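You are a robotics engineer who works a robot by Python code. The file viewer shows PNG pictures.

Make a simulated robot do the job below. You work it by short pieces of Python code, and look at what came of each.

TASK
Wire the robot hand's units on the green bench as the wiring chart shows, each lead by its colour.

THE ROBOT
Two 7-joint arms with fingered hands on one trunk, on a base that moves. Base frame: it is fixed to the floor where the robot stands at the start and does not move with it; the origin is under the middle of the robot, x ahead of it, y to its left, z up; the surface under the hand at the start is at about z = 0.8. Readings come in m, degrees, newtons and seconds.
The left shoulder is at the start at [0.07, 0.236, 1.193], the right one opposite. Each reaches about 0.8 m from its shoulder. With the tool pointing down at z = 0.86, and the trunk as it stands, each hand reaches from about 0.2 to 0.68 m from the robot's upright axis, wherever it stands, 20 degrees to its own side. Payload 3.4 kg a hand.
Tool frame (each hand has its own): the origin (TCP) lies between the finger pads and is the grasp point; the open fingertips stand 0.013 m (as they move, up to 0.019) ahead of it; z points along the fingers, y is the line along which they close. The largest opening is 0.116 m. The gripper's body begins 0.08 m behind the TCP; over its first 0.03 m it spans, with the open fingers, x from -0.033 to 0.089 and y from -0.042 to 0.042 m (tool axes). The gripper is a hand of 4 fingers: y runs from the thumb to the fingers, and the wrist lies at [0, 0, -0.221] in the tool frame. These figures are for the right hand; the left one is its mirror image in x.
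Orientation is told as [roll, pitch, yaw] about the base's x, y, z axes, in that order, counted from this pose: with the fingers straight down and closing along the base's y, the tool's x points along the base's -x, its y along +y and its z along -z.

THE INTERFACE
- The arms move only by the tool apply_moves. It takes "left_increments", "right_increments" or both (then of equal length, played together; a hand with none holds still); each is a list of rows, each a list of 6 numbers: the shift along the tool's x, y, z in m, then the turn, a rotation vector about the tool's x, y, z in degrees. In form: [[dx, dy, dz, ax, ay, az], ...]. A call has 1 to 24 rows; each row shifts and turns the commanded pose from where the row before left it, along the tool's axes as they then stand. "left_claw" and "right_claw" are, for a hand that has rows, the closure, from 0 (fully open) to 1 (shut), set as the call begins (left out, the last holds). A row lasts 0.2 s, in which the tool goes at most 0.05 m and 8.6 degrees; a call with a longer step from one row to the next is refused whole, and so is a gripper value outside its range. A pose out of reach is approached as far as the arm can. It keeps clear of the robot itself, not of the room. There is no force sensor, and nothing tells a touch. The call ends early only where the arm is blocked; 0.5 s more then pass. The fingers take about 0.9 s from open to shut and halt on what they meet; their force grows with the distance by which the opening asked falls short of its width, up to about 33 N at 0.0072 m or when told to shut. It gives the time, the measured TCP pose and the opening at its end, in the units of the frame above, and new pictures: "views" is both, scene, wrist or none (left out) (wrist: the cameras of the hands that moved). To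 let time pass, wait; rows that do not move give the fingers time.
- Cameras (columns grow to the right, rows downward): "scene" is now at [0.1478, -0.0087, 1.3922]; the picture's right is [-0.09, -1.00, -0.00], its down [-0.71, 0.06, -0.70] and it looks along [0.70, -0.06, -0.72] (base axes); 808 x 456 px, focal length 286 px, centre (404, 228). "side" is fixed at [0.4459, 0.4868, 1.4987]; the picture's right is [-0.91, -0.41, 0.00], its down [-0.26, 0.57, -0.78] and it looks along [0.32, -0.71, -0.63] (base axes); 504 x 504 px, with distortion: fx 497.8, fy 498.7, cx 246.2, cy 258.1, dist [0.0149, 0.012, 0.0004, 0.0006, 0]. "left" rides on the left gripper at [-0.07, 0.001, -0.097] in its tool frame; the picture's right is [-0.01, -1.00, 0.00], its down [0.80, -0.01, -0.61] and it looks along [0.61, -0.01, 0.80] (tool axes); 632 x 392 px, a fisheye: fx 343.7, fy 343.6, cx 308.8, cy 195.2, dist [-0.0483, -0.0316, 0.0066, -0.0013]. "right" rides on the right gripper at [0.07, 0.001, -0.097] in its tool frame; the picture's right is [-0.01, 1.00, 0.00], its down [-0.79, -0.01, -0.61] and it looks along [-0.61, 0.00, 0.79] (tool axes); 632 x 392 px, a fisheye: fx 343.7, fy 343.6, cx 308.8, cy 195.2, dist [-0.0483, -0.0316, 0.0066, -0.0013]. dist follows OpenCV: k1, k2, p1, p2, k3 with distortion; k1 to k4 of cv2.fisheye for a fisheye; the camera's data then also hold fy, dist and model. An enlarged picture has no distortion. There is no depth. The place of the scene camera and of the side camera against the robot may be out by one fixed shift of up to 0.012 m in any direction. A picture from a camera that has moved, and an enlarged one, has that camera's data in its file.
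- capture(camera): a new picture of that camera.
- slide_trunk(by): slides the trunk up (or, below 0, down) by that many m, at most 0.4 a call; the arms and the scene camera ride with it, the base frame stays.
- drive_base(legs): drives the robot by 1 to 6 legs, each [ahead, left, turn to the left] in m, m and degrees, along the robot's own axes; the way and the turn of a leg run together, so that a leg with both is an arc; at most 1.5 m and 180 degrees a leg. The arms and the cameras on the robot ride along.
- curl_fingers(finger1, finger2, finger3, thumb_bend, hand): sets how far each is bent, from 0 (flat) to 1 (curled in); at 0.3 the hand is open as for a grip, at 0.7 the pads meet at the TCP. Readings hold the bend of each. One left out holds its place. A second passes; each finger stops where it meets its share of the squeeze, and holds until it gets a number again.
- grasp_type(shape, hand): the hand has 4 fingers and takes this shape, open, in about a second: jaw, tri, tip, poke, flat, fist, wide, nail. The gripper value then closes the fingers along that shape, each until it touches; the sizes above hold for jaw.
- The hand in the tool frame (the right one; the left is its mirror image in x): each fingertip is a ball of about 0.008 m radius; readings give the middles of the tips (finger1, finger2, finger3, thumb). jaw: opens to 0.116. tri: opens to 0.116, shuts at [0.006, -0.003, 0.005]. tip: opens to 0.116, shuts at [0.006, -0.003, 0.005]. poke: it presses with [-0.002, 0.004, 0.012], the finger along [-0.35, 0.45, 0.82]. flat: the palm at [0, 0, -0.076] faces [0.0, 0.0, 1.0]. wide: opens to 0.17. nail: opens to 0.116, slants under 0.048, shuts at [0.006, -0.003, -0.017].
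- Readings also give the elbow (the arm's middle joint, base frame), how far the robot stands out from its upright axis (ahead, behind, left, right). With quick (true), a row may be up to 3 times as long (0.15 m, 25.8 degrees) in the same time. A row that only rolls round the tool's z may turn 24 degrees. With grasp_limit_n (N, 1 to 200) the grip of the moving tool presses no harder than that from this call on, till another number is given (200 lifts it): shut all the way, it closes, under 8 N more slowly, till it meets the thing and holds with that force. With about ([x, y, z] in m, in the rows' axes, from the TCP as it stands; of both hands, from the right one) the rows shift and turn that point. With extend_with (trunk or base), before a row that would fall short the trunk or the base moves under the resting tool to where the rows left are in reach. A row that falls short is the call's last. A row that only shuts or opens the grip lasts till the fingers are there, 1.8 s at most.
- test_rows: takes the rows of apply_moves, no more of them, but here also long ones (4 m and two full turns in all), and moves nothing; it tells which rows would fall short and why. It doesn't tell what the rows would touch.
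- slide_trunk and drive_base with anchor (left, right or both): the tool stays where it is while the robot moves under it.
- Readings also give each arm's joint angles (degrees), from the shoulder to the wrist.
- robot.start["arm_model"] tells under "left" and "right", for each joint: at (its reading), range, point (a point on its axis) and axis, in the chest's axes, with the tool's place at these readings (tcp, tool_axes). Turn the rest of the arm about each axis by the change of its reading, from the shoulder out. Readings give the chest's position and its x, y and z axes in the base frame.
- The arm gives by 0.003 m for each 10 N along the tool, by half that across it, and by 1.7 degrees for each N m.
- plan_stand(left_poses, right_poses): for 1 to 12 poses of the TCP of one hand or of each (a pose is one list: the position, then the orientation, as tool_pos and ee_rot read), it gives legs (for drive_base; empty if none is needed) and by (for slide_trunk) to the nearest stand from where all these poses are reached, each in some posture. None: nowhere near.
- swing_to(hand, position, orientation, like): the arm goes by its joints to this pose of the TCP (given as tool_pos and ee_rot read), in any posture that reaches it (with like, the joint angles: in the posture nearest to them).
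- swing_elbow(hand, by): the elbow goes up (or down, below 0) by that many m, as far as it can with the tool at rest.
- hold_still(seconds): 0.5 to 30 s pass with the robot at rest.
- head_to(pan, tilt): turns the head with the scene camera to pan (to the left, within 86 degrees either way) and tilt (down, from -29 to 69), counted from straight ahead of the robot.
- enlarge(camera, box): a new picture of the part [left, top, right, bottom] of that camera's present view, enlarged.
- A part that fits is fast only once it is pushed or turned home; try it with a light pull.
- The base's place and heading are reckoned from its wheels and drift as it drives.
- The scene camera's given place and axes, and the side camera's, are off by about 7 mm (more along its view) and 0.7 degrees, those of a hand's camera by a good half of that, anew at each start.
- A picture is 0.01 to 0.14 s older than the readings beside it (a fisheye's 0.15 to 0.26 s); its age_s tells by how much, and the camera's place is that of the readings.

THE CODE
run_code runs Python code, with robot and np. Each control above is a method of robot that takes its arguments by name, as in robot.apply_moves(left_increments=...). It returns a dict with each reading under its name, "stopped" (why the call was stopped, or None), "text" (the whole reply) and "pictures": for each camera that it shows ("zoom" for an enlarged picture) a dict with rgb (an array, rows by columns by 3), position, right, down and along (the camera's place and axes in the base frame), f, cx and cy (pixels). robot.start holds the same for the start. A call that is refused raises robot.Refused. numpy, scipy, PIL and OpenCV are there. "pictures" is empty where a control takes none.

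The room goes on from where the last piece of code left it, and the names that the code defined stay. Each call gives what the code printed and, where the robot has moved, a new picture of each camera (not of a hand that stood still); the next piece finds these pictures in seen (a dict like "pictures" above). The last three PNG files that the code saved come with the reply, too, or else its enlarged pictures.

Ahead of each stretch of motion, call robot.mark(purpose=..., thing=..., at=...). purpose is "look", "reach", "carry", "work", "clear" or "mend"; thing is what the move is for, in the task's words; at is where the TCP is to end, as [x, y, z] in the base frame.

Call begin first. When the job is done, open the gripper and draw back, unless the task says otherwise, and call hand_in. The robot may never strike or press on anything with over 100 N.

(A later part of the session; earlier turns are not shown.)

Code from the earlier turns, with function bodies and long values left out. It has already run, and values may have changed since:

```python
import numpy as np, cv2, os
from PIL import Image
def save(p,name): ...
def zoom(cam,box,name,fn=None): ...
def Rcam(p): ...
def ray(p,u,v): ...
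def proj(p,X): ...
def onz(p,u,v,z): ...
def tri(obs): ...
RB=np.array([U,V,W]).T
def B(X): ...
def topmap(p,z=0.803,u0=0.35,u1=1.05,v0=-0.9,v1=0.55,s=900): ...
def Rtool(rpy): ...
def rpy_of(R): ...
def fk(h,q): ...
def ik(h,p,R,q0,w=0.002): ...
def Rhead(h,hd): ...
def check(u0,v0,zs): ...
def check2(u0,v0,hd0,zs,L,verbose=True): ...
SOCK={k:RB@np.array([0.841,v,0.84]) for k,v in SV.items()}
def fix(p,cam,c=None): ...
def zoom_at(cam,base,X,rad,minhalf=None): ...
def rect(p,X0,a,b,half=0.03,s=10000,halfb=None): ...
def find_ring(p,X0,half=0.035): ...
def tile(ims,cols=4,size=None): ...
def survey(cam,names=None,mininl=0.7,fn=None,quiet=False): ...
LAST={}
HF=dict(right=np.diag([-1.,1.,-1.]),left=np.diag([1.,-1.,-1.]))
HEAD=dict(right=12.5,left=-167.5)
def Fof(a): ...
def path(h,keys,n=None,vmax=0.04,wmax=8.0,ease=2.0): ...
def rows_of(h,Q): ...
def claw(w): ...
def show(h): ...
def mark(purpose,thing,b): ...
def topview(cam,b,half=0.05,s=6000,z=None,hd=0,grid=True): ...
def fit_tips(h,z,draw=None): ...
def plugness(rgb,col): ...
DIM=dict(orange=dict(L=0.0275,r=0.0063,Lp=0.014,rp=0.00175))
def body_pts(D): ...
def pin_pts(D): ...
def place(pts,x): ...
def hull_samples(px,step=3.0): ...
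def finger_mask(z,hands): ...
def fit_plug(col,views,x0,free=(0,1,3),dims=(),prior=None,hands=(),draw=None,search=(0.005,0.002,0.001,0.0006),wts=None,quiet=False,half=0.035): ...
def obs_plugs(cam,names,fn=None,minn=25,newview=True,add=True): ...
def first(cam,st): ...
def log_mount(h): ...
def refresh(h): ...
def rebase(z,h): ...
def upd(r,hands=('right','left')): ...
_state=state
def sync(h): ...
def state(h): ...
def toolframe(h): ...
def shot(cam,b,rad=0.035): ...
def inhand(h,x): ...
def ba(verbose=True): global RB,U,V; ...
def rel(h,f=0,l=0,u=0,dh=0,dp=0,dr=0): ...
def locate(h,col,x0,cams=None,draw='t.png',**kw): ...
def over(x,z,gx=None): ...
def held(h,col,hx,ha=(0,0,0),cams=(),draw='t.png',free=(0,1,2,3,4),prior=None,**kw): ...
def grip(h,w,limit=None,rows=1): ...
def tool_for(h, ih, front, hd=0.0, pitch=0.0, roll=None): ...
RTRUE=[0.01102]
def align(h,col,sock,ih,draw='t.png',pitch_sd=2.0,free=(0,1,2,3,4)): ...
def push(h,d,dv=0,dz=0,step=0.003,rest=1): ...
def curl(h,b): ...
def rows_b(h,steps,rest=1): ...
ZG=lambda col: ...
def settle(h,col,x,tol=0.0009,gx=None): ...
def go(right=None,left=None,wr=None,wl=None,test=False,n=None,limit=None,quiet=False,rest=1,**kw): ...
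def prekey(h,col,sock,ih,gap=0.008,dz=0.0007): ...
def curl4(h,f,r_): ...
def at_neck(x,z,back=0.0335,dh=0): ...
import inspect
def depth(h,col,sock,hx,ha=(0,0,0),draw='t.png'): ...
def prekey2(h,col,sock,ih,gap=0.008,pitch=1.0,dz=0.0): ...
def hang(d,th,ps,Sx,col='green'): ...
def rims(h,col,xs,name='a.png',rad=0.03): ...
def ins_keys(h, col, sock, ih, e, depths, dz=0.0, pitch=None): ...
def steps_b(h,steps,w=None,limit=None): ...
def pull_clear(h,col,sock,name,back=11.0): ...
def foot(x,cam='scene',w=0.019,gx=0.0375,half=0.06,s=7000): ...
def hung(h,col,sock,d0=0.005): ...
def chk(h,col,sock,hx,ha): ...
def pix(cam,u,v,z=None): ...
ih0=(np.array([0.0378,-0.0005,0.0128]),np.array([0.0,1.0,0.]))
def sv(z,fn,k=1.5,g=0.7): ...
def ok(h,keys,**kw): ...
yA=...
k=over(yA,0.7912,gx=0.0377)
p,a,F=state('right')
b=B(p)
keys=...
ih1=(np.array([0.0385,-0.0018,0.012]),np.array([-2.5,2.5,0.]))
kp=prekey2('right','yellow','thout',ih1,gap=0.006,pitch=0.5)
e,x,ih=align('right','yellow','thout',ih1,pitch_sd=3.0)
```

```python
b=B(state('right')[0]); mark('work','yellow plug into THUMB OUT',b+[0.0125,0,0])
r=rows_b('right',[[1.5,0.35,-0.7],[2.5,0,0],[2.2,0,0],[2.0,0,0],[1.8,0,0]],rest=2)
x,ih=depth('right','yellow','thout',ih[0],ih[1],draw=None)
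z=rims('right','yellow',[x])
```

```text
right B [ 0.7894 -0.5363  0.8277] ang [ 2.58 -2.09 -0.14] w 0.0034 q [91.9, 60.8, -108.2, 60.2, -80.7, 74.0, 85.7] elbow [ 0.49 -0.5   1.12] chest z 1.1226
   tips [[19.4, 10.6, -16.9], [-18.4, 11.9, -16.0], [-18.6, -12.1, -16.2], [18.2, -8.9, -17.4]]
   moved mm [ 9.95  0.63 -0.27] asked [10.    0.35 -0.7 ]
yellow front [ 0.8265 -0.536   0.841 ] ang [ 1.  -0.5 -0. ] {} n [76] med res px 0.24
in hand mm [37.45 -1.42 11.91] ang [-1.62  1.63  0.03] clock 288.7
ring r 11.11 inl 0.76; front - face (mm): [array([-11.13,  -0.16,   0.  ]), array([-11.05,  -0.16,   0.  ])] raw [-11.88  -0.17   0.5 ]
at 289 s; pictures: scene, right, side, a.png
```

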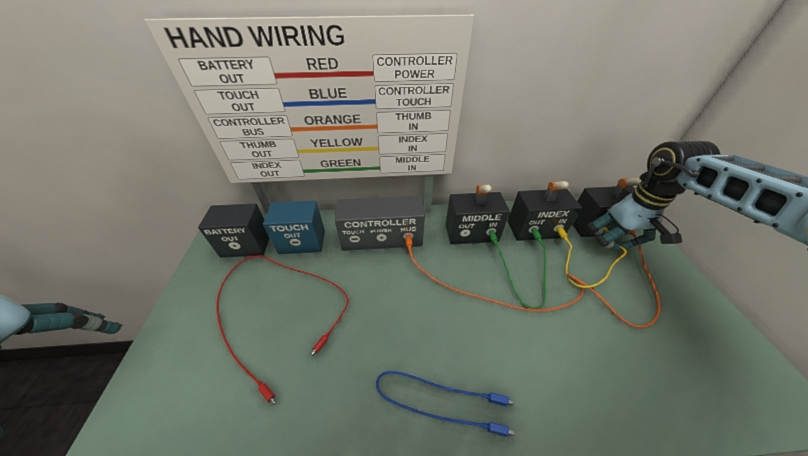

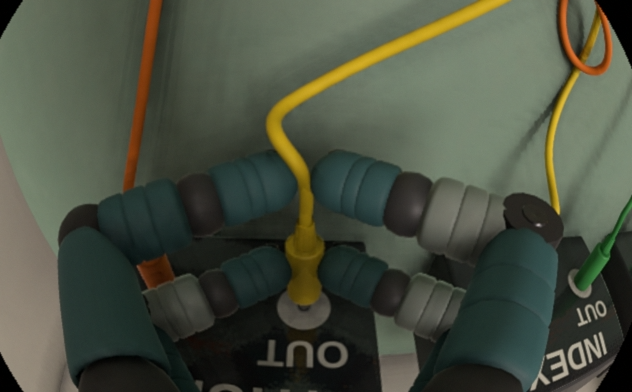

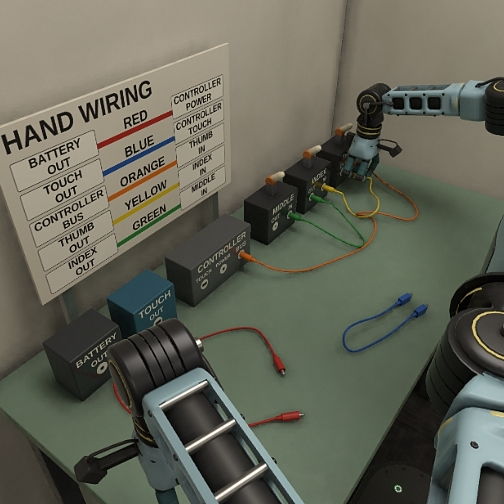

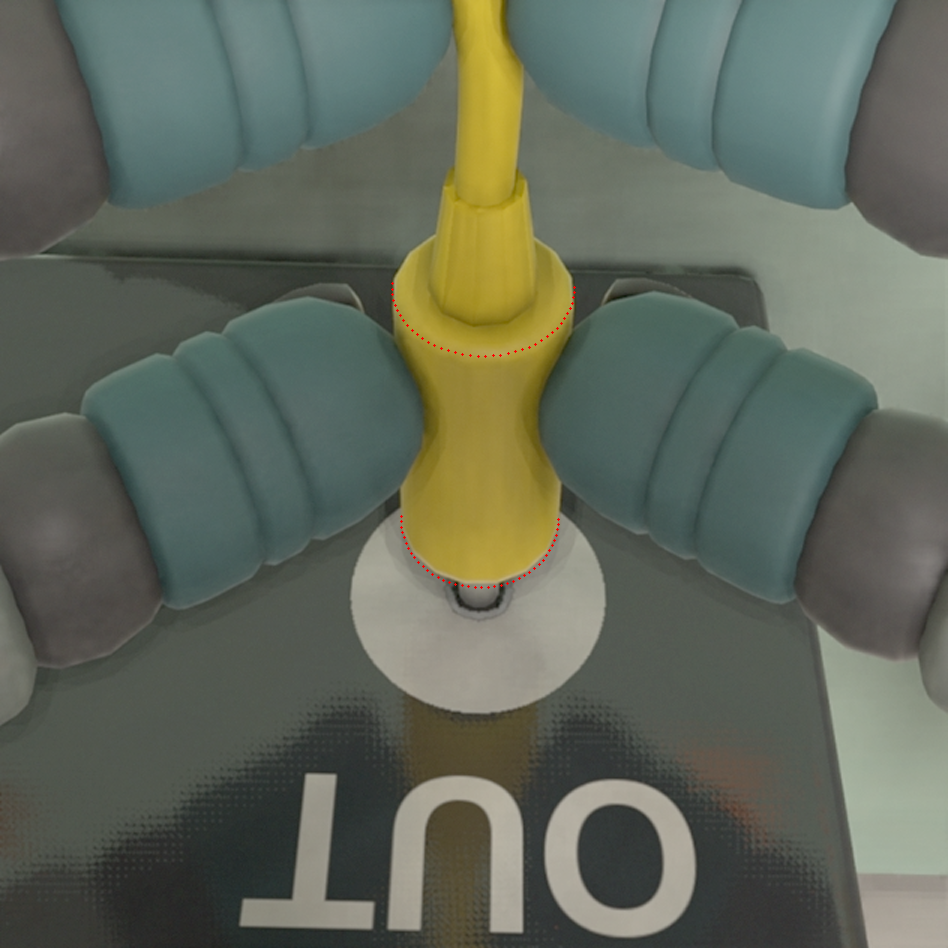

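```python
r=rows_b('right',[[0.6,0.55,0.3],[1.3,0,0],[1.3,0,0]],rest=2)
x,ih=depth('right','yellow','thout',ih[0],ih[1],draw=None)
z=rims('right','yellow',[x])
```

```text
right B [ 0.7927 -0.5354  0.8282] ang [ 2.46 -2.14 -0.12] w 0.0033 q [91.6, 59.9, -108.1, 59.0, -80.5, 74.0, 85.4] elbow [ 0.49 -0.5   1.12] chest z 1.1226
   tips [[19.4, 10.6, -16.9], [-19.1, 9.7, -17.0], [-18.9, -11.2, -16.3], [18.2, -8.9, -17.4]]
   moved mm [3.2  0.92 0.48] asked [3.2  0.55 0.3 ]
yellow front [ 0.8271 -0.5356  0.8409] ang [ 0.1 -4.5 -0. ] {} n [69] med res px 0.23
in hand mm [34.88 -1.75 11.4 ] ang [-2.39 -2.31  0.  ] clock 290.0
ring r 11.10 inl 0.68; front - face (mm): [array([-11.46,   0.08,   0.  ]), array([-11.38,   0.08,   0.  ])] raw [-11.22   0.08  -0.17]
at 290 s; pictures: scene, right, side, a.png
```

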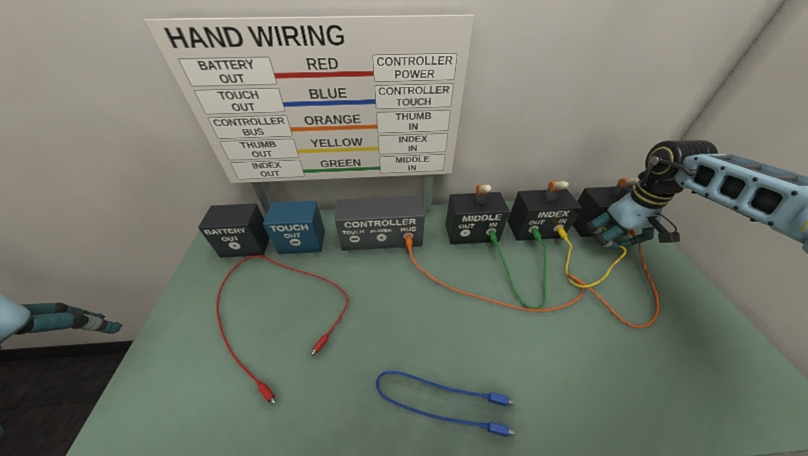

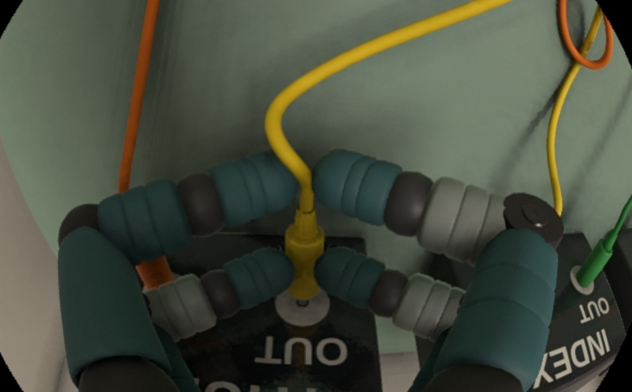

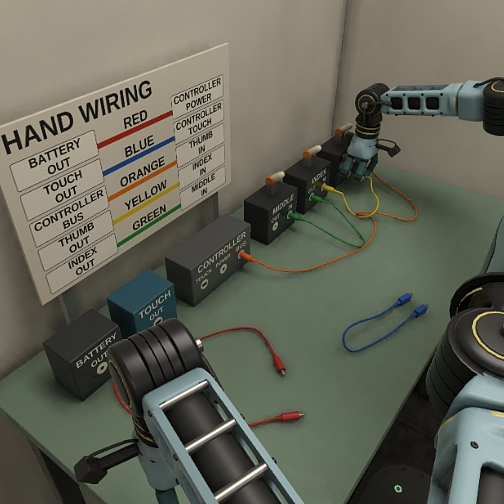

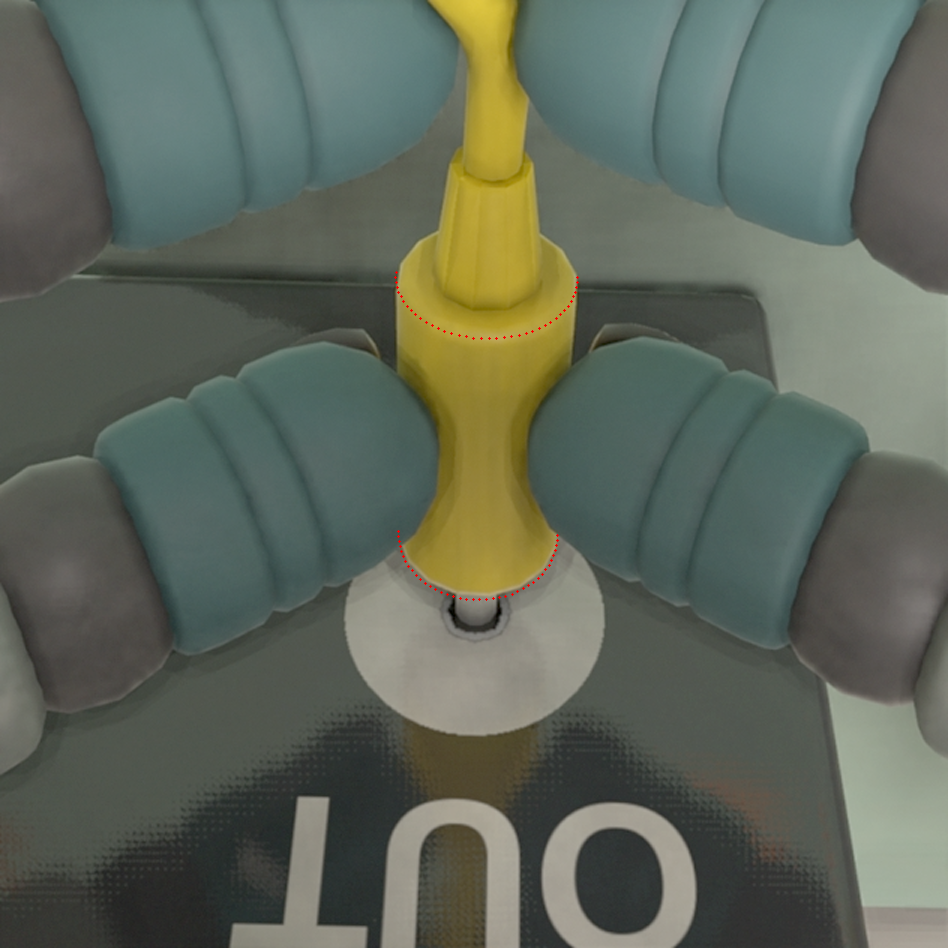

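```python
b=B(state('right')[0]); mark('work','yellow plug in THUMB OUT',b+[-0.0145,0,-0.009])
steps_b('right',[[0,0,0],[0,0,0],[-1.5,-0.3,-4],[-4,-0.4,-3.5],[-5.5,0,-1.3],[-2.5,0,0],[0,0,0]],w=0.019)
bs,ss=hung('right','yellow','thout',0.004)
```

```text
right B [ 0.7803 -0.5372  0.8203] ang [ 2.43 -2.11 -0.23] w 0.019 q [91.4, 62.9, -108.4, 63.4, -81.6, 72.7, 87.0] elbow [ 0.48 -0.5   1.12] chest z 1.1226
   tips [[19.7, 16.7, -17.0], [-19.1, 17.6, -17.1], [-18.9, -18.6, -16.8], [19.3, -17.2, -17.2]]
yellow front [ 0.8249 -0.5363  0.8404] ang [-1.7 -6.5  0. ] {} n [145] med res px 0.23
in hand mm [45.26 -1.06 18.4 ] ang [-4.16 -4.35  0.07] clock 292.2
depth 3.5 pitch -6.5 heading -1.7 | shoulder - socket [-38.4   1.3  -4.5] | balls - shoulder [-1.2 -1.4  2.4] | balls - socket [-39.6  -0.1  -2.1]
at 292 s; pictures: scene, right, side, t.png
```

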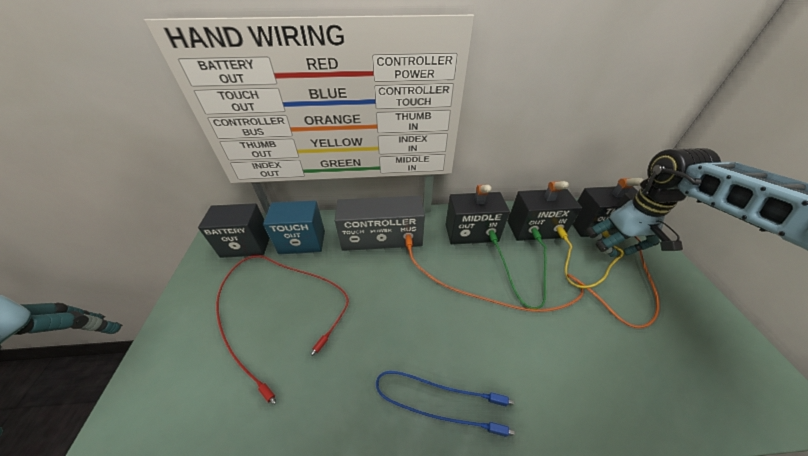

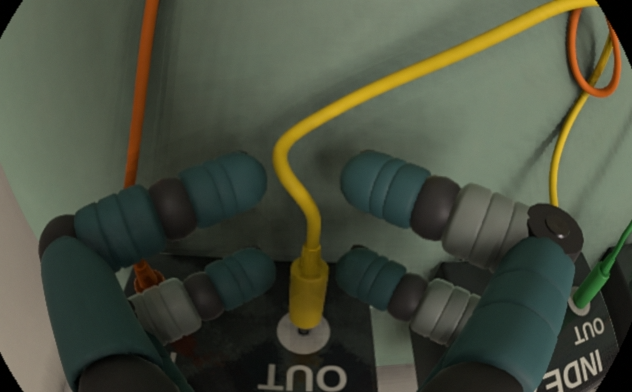

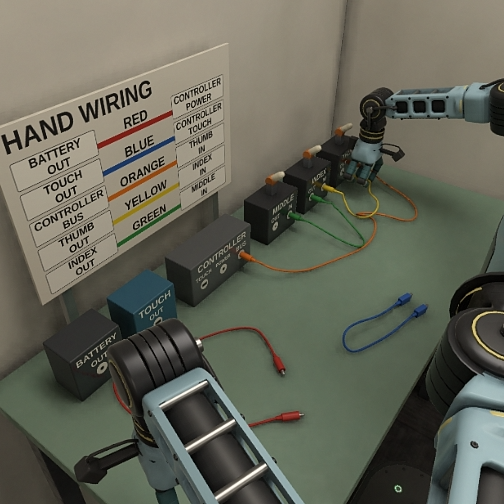

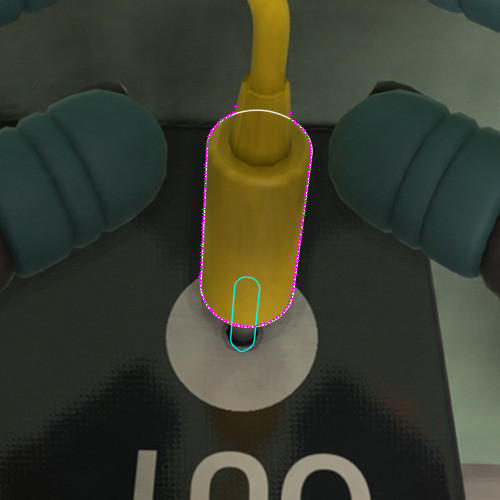

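```python
steps_b('right',[[-1.8,0.3,-1.6],[-1.4,0.2,-1.2]])
steps_b('right',[[0,0,0]]*4,w=0.003)
b=B(state('right')[0]); mark('work','yellow plug into THUMB OUT',b+[0.013,0,0.005])
r=rows_b('right',[[0.4,-0.2,1.8],[0.7,-0.2,1.7],[1.3,0,0.8],[1.5,0,0.1]],rest=2)
def ringX(h,sock):
    S=SOCK[sock]; z=shot(h,B(S),0.02); r=find_ring(z,S,0.022); c=z['position']; Xs=c+(r['X']-c)*RTRUE[0]/r['r']; return 0.35*r['X']+0.65*Xs,c
def chk(h,col,sock,hx,ha):
    Sx,c=ringX(h,sock); x,ih,zs=held(h,col,np.array(hx),ha,draw=None,prior={4:3.0})
    P=RB@x[:3]; Q=c+(P-c)*(Sx[2]-c[2])/(P[2]-c[2]); d=DIM[col]['Lp']+B(Q-Sx)[0]
    p,a,F=state(h); T=p+np.array(LAST[h+'_fingertips'])@(F@HF[h]).T; print('depth %.1f balls - socket'%(d*1000),(B((T[1]+T[2])/2-Sx)*1000).round(1),'ring-map',(B(Sx-SOCK[sock])*1000).round(1))
    rims(h,col,[hang(d,t,0.,Sx,col) for t in (0,-2)]); return x,ih
x,ih=chk('right','yellow','thout',[0.0505,-0.001,0.018],(-2.5,1,0))
```

```text
right B [ 0.7772 -0.5362  0.8167] ang [ 2.42 -2.15 -0.18] w 0.019 q [91.2, 63.8, -108.5, 64.8, -82.0, 72.3, 87.4] elbow [ 0.48 -0.51  1.12] chest z 1.1226
   tips [[19.7, 16.7, -17.0], [-19.1, 17.6, -17.1], [-18.9, -18.6, -16.8], [19.3, -17.2, -17.2]]
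right B [ 0.7773 -0.5361  0.8165] ang [ 2.48 -2.16 -0.17] w 0.0015 q [91.2, 63.8, -108.5, 64.8, -81.9, 72.3, 87.4] elbow [ 0.48 -0.51  1.12] chest z 1.1226
   tips [[19.7, 8.4, -18.0], [-19.2, 9.9, -17.3], [-19.0, -10.4, -18.0], [18.8, -8.8, -17.6]]
right B [ 0.7793 -0.5377  0.8217] ang [ 2.44 -2.15 -0.19] w 0.0013 q [91.4, 63.1, -108.2, 63.6, -81.7, 72.9, 87.0] elbow [ 0.47 -0.5   1.12] chest z 1.1217
   tips [[19.7, 8.4, -18.0], [-19.2, 9.9, -17.3], [-19.4, -10.5, -17.2], [18.8, -8.8, -17.6]]
   moved mm [ 2.01 -1.68  5.24] asked [ 3.9 -0.4  4.4]
yellow front [ 0.8297 -0.5368  0.8417] ang [ 1.   0.7 -0.1] {} n [78] med res px 0.21
in hand mm [51.11 -1.26 18.07] ang [-1.47  2.83  0.04] clock 296.6
depth 4.9 balls - socket [-40.1  -0.5  -2.5] ring-map [-0.4 -0.1  0.6]
at 297 s; pictures: scene, right, side, a.png
```

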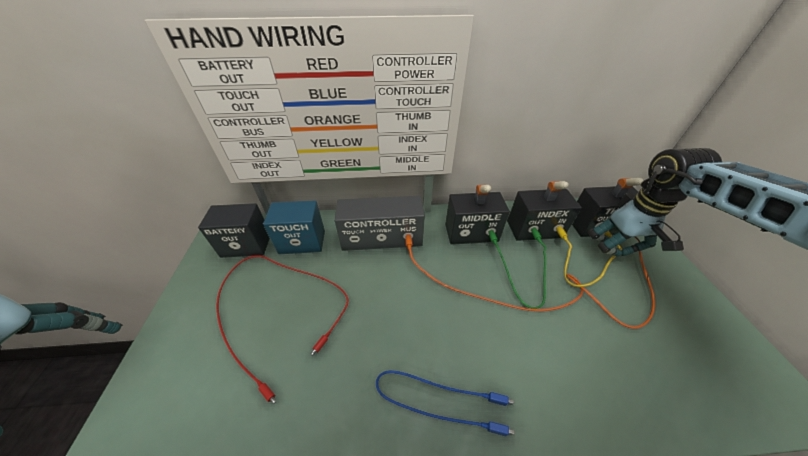

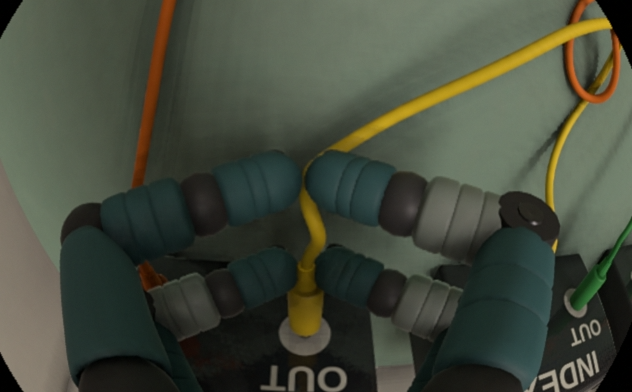

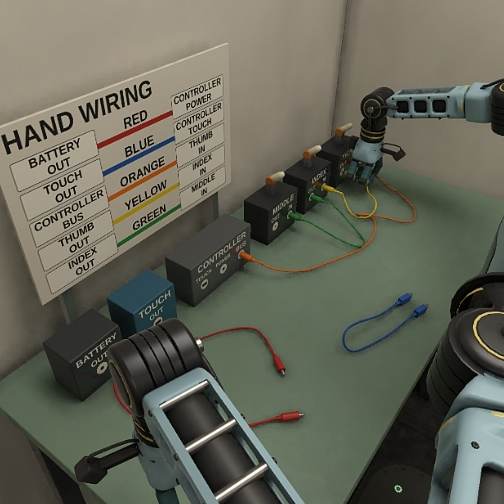

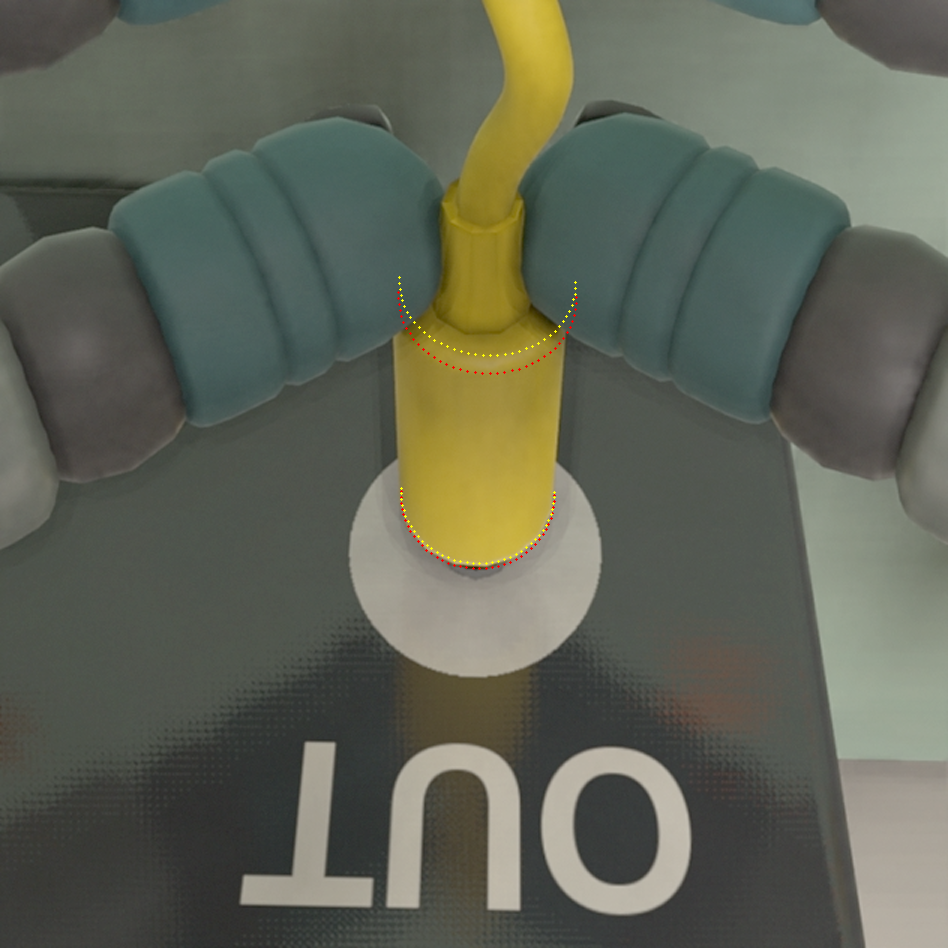

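```python
r=rows_b('right',[[0.8,0.3,0.8],[1.2,0.2,0.6],[1.5,0,0.4],[1.5,0,0],[1.5,0,0],[1.5,0,0]],rest=2)
x,ih=chk('right','yellow','thout',[0.0498,-0.001,0.0165],(-2.0,2,0))
```

```text
right B [ 0.7845 -0.5379  0.8219] ang [ 2.51 -2.18 -0.23] w 0.0013 q [90.9, 61.4, -107.9, 60.9, -81.2, 73.2, 86.0] elbow [ 0.48 -0.5   1.12] chest z 1.1228
   tips [[19.7, 8.4, -18.0], [-19.0, 11.0, -15.8], [-19.4, -10.5, -17.2], [18.8, -8.8, -17.6]]
   moved mm [ 5.2  -0.19  0.17] asked [8.  0.5 1.8]
yellow front [ 0.834  -0.5365  0.8405] ang [ 1.1  2.8 -0.2] {} n [78] med res px 0.21
in hand mm [50.2  -0.81 16.74] ang [-1.38  4.97  0.02] clock 298.3
depth 10.4 balls - socket [-34.6  -0.4  -1.4] ring-map [-0.7  0.2 -1. ]
at 298 s; pictures: scene, right, side, a.png
```

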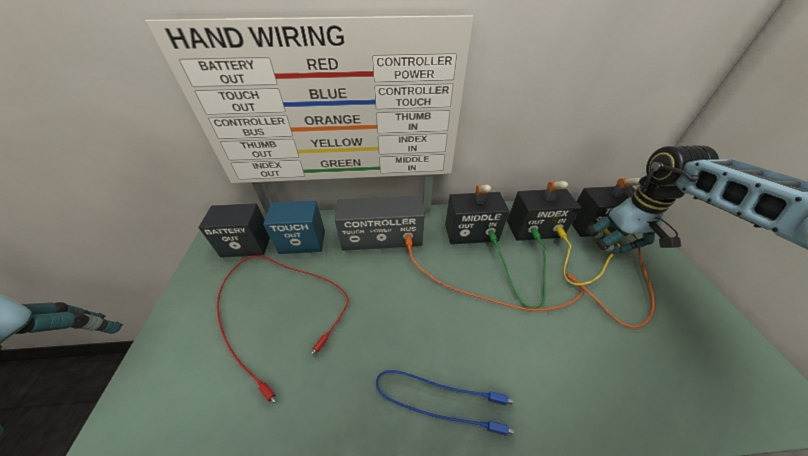

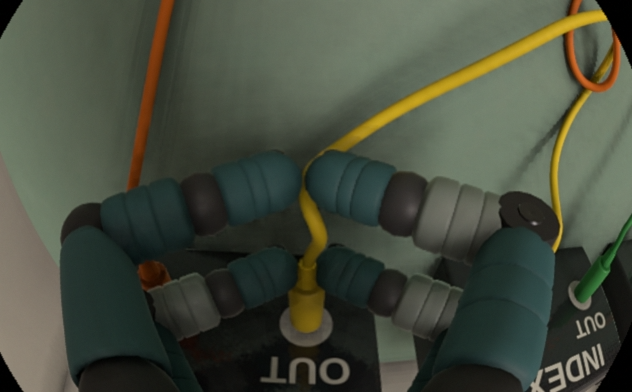

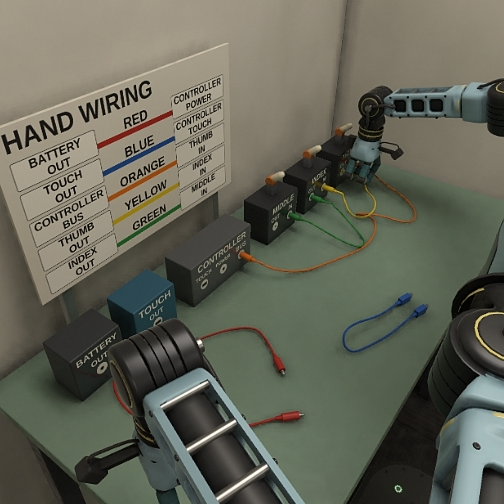

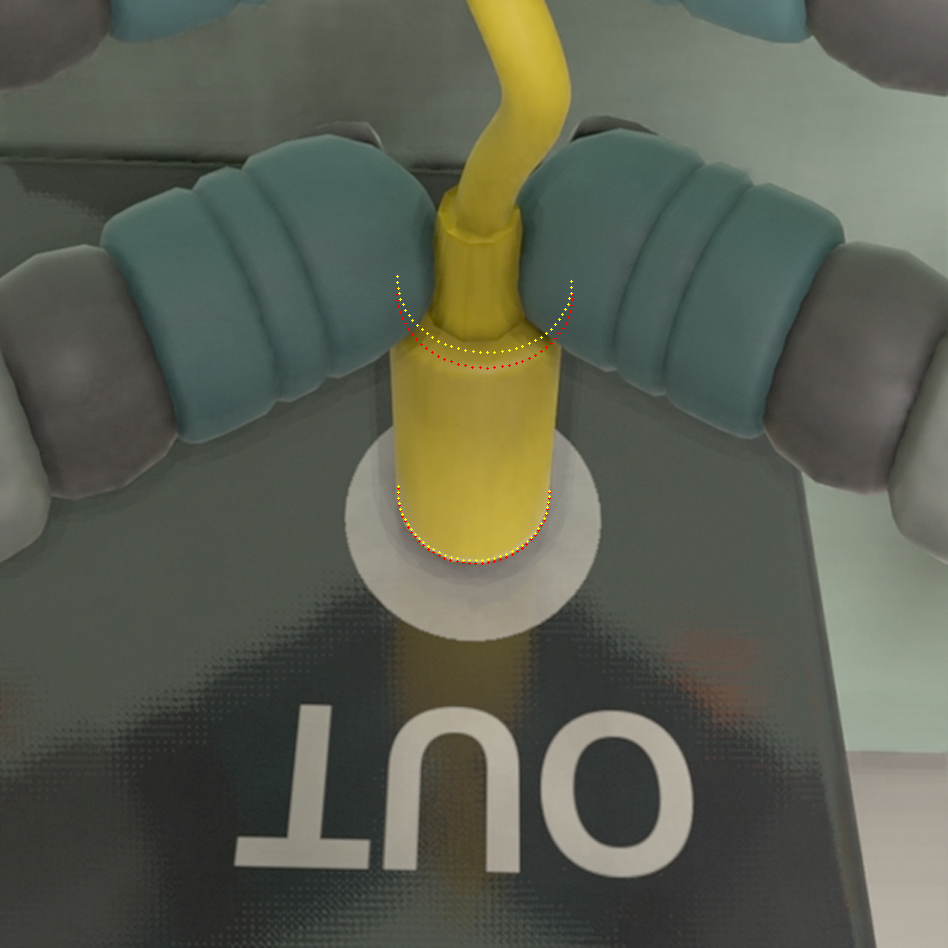

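```python
r=rows_b('right',[[1.2,0.3,0.6],[1.4,0.2,0.4],[1.5,0,0.1],[1.5,0,0],[1.0,0,0]],rest=2)
x,ih=chk('right','yellow','thout',[0.0495,-0.001,0.016],(-2.0,2,0))
```

```text
right B [ 0.7945 -0.5365  0.8234] ang [ 2.42 -2.19 -0.2 ] w 0.0015 q [90.6, 59.3, -107.5, 57.9, -80.5, 73.6, 85.0] elbow [ 0.49 -0.49  1.12] chest z 1.1221
   tips [[18.8, 8.1, -17.1], [-19.6, 13.1, -15.0], [-19.3, -12.2, -16.0], [18.8, -8.8, -17.6]]
   moved mm [9.98 1.43 1.5 ] asked [6.6 0.5 1.1]
yellow front [ 0.8374 -0.5359  0.8416] ang [-1.3  1.2 -0.1] {} n [84] med res px 0.17
in hand mm [43.63 -1.29 16.57] ang [-3.69  3.38 -0.06] clock 300.2
depth 14.6 balls - socket [-24.2   0.9  -1.6] ring-map [-0.9  0.5 -0.3]
at 300 s; pictures: scene, right, side, a.png
```

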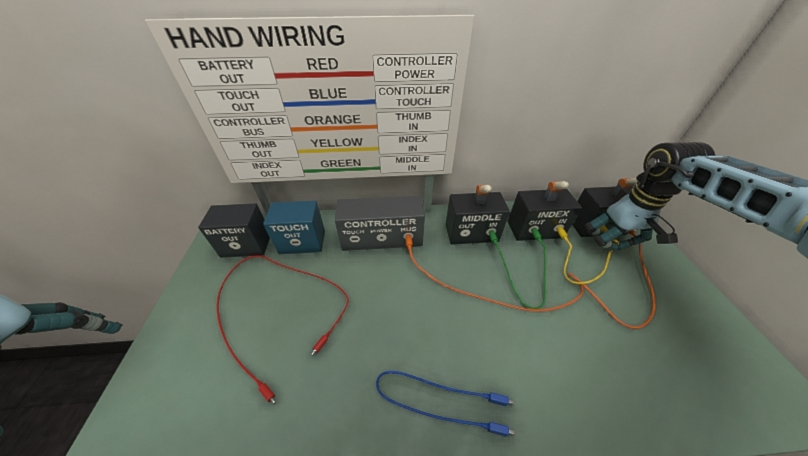

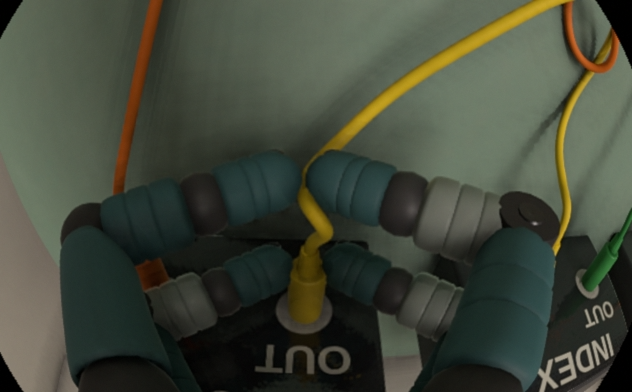

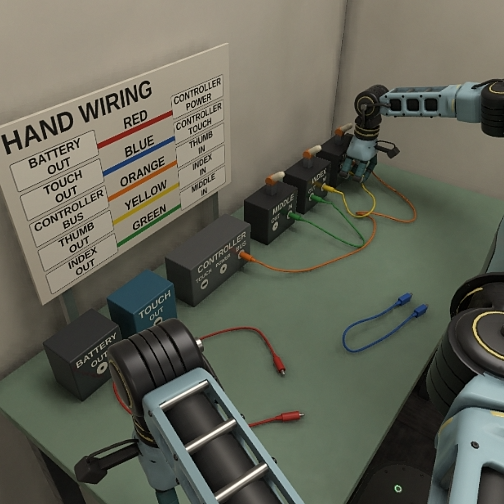

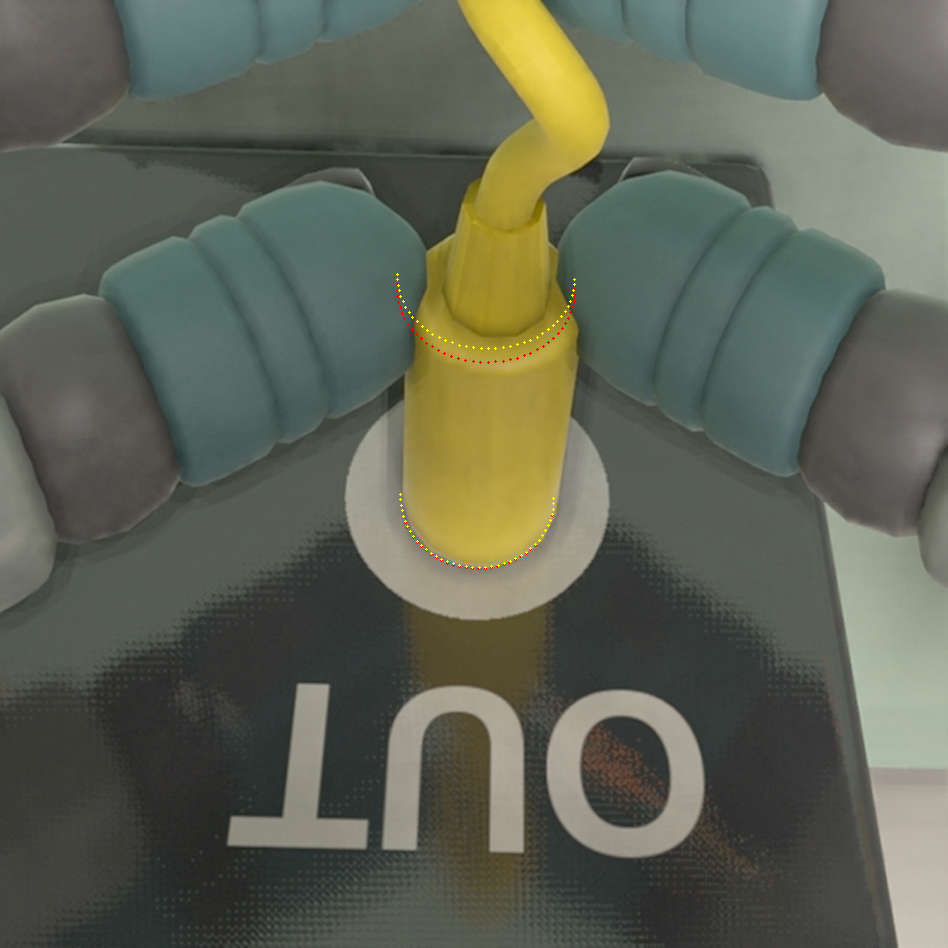

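```python
b=B(state('right')[0]); mark('work','yellow plug in THUMB OUT (light pull)',b+[-0.005,0,0])
steps_b('right',[[0,0,0],[0,-0.5,0],[-1.5,0,0],[-2,0,0],[-2,0,0]],w=0.0095)
b=B(state('right')[0]); mark('clear','yellow plug in THUMB OUT',[b[0]-0.015,b[1],b[2]+0.026])
steps_b('right',[[0,0,0],[-1,0,0],[-3,0,6],[-6,0,13],[-4,0,7],[0,0,0]],w=0.024)
ihh=inhand('right',np.r_[B(SOCK['thout']),0,-1,0]); depth('right','yellow','thout',ihh[0],ihh[1]);
```

```text
right B [ 0.7891 -0.5367  0.8241] ang [ 2.6  -2.15 -0.22] w 0.0095 q [91.0, 60.7, -107.6, 60.1, -81.1, 73.6, 85.8] elbow [ 0.48 -0.5   1.11] chest z 1.1221
   tips [[19.0, 13.6, -16.8], [-19.6, 12.0, -19.1], [-19.5, -11.4, -18.5], [19.5, -13.4, -16.7]]
right B [ 0.7754 -0.5361  0.8497] ang [ 2.48 -2.11 -0.15] w 0.0243 q [96.6, 65.2, -109.8, 67.0, -82.0, 76.2, 88.2] elbow [ 0.47 -0.51  1.13] chest z 1.1239
   tips [[19.6, 20.3, -16.9], [-18.7, 20.6, -17.3], [-19.5, -20.2, -18.3], [19.6, -20.5, -17.5]]
yellow front [ 0.837  -0.5359  0.8418] ang [-0.5  0.5  0. ] {} n [142] med res px 0.25
in hand mm [ 61.28  -2.41 -10.16] ang [-2.95  2.62  0.05] clock 304.1
ring r 11.17 inl 0.76; front - face (mm): [array([0.15, 0.09, 0.  ]), array([0.15, 0.08, 0.  ])] raw [-1.32  0.07  1.04]
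at 304 s; pictures: scene, right, side, t.png
```

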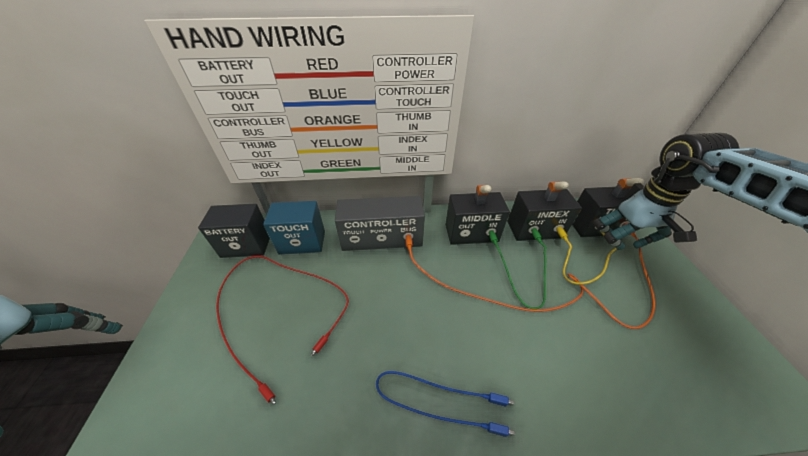

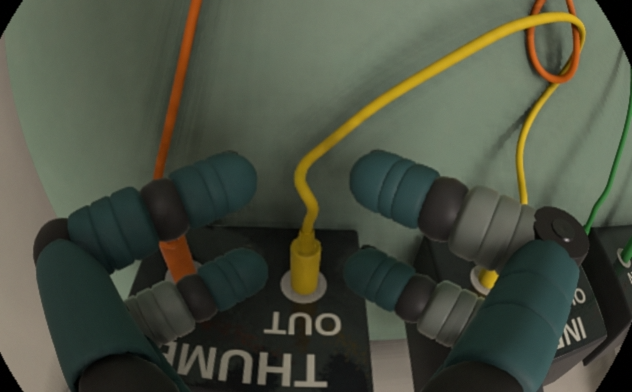

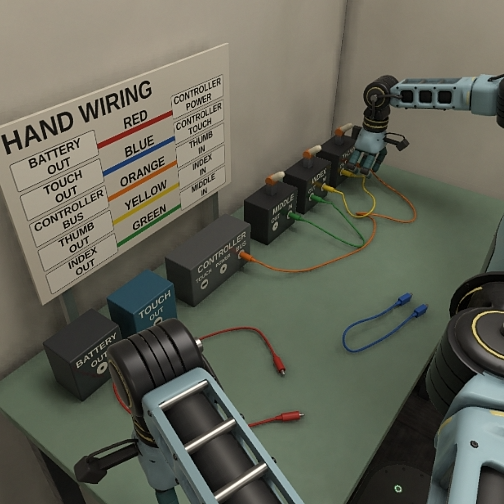

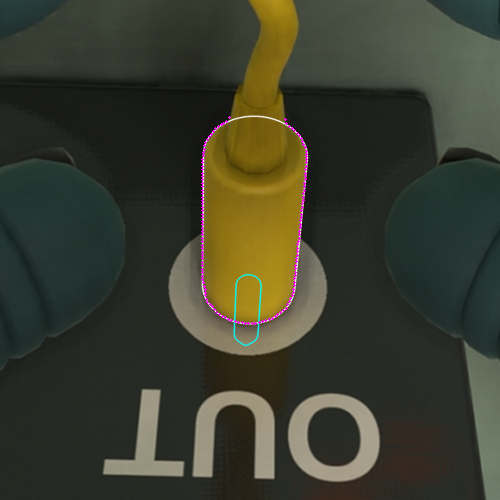

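```python
c=pix('scene',316,350); c2=pix('scene',325,338); hd=np.degrees(np.arctan2(*(c-c2)[[1,0]])); print(c,hd)
r1=locate('right','red',[c[0],c[1],hd],cams=['side','scene'],free=(0,1,3),draw=None)
r1=locate('right','red',[r1[0],r1[1],r1[3]],cams=['side','scene'],free=(0,1,3),draw='t.png')
c=pix('scene',271,397); c2=pix('scene',261,384); hd=np.degrees(np.arctan2(*(c-c2)[[1,0]])); print(c,hd)
r2=locate('left','red',[c[0],c[1],hd],cams=['side','scene'],free=(0,1,3),draw=None)
r2=locate('left','red',[r2[0],r2[1],r2[3]],cams=['side','scene'],free=(0,1,3),draw='a.png')
Image.fromarray(topview('scene',[0.66,0.10],half=0.25,s=2000,grid=False)).save('b.png')
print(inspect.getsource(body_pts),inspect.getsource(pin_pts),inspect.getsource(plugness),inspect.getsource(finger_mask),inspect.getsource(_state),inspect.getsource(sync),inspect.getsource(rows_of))
```

```text
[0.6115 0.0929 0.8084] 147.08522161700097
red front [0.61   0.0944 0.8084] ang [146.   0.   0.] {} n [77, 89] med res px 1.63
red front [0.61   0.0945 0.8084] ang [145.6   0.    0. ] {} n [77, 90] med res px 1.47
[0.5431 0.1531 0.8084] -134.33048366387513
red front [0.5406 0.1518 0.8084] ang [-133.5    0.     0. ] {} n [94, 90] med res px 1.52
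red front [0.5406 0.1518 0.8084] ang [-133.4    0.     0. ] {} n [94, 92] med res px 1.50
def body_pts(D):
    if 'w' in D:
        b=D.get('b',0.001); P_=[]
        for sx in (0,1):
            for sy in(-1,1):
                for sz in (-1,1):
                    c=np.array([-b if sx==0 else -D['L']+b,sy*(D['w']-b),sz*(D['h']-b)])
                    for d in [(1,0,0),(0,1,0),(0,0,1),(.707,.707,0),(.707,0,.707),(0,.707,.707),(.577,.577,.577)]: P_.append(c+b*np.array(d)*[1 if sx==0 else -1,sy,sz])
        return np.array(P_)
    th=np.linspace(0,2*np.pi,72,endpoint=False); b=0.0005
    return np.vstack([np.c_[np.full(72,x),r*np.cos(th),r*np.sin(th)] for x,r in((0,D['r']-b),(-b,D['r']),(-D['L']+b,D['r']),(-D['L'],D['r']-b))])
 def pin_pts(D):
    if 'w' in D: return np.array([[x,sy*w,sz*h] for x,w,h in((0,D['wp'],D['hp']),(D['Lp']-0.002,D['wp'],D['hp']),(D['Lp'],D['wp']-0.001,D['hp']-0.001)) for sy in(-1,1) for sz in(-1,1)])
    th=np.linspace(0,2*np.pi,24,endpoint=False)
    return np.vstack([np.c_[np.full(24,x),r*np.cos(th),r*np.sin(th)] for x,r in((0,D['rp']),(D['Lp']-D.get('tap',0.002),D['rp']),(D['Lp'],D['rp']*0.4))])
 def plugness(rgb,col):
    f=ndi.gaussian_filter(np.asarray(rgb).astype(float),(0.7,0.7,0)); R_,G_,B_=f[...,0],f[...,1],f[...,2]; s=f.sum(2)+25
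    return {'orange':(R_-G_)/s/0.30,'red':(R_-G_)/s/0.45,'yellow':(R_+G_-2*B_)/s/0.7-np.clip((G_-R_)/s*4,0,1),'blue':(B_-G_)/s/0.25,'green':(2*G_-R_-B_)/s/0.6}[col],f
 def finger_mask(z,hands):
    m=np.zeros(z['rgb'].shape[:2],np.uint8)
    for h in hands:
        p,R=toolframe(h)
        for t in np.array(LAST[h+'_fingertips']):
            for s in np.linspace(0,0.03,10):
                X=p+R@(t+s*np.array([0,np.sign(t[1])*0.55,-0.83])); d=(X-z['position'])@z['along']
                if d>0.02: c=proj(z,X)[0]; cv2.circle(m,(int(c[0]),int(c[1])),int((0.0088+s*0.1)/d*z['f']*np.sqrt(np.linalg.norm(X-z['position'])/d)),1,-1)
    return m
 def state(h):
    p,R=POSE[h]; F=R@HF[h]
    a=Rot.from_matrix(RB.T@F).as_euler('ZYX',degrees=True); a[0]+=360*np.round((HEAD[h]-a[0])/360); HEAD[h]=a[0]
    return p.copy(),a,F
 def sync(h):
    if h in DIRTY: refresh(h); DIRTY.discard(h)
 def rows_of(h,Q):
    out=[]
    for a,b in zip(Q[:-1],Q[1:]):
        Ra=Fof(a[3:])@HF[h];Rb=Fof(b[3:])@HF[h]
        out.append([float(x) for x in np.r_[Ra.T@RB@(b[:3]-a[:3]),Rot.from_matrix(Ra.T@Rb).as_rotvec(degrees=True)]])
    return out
at 304 s; pictures: t.png, a.png, b.png
```

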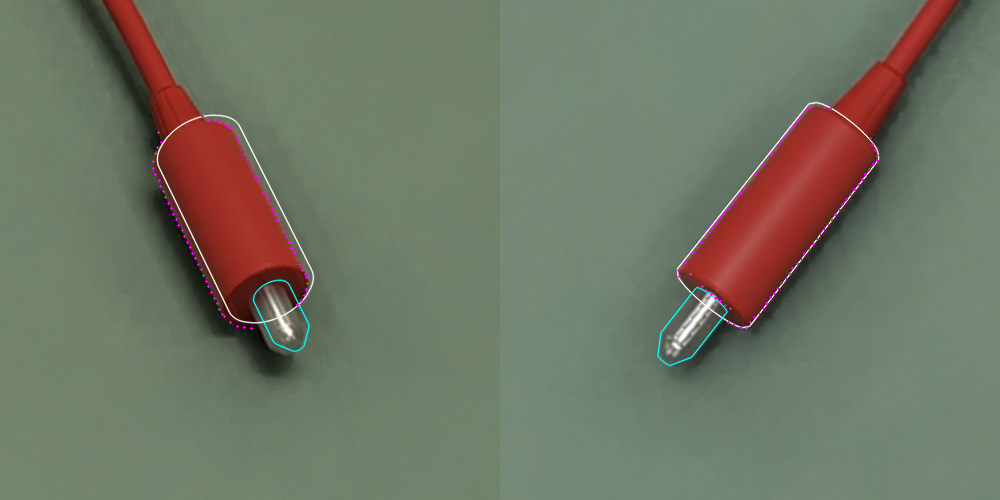

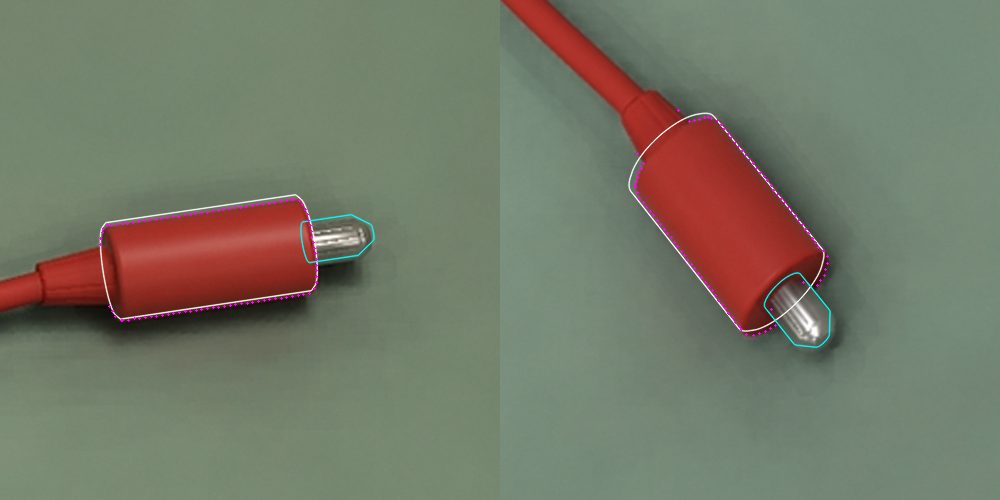

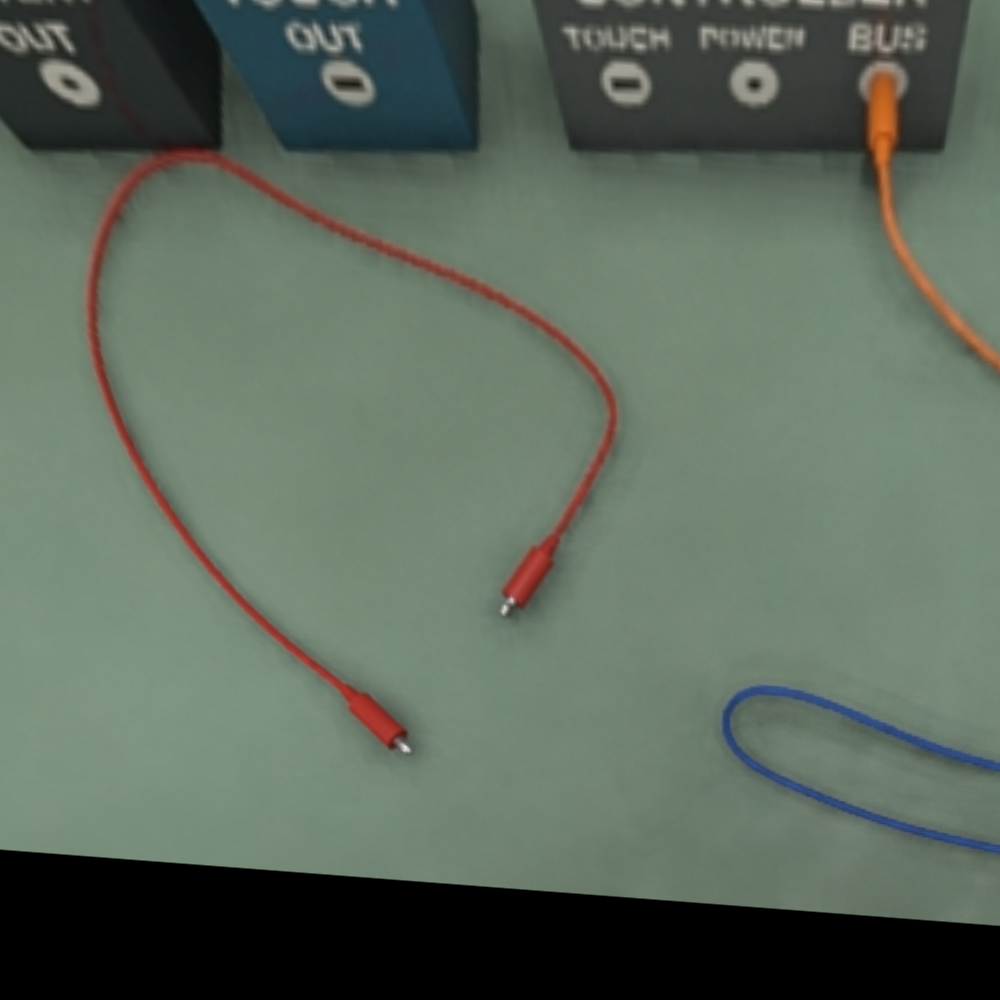

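```python
r1[3]=-214.2; k=over(r1,0.816,gx=0.0375); print(k, HEAD)
lk=[[0.60,0.25,0.90,-160,0,0],[k[0]-0.002,k[1]+0.02,0.845,k[3]+7,0,0],list(k)+[0,0]]
rk=[[0.73,-0.533,0.885,5,0,0],[0.62,-0.50,0.94,20,0,0]]
kpl=prekey2('left','red','bat',ih0,gap=0.008,pitch=0.5)
if ok('left',lk+[[0.66,0.14,0.84,-140,0,0],[0.70,0.26,0.84,-50,0,0],kpl]) and ok('right',rk):
    mark('reach','red lead, first plug',[k[0],k[1],0.791])
    upd(robot.grasp_type(shape='nail',hand='left'))
    go(left=lk,right=rk,wl=0.024,rest=2)
    z=shot('left',B(state('left')[0]+[0,0,0.017]),0.04); sv(z,'a.png')
```

```text
[np.float64(0.6410632818674481), np.float64(0.07340130361183386), 0.816, np.float64(-214.2)] {'right': np.float64(2.4797960637088323), 'left': np.float64(-116.06036309003905)}
right B [ 0.6204 -0.501   0.9398] ang [19.76 -0.34 -0.09] w 0.0243 q [109.1, 98.0, -99.9, 112.4, -89.2, 99.0, 85.0] elbow [ 0.32 -0.55  1.11] chest z 1.12
   tips [[19.6, 20.3, -16.9], [-18.7, 20.6, -17.3], [-19.5, -20.2, -18.3], [19.6, -20.5, -17.5]]
left B [0.64   0.0748 0.8157] ang [-213.95    0.22    0.01] w 0.0251 q [81.3, 42.6, -96.4, 118.6, -101.8, 82.2, -47.0] elbow [0.54 0.36 1.08] chest z 1.12
   tips [[-18.7, 20.3, -17.9], [19.0, 19.9, -17.6], [18.1, -19.9, -16.7], [-18.8, -19.9, -18.3]]
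at 309 s; pictures: scene, right, left, side, a.png
```

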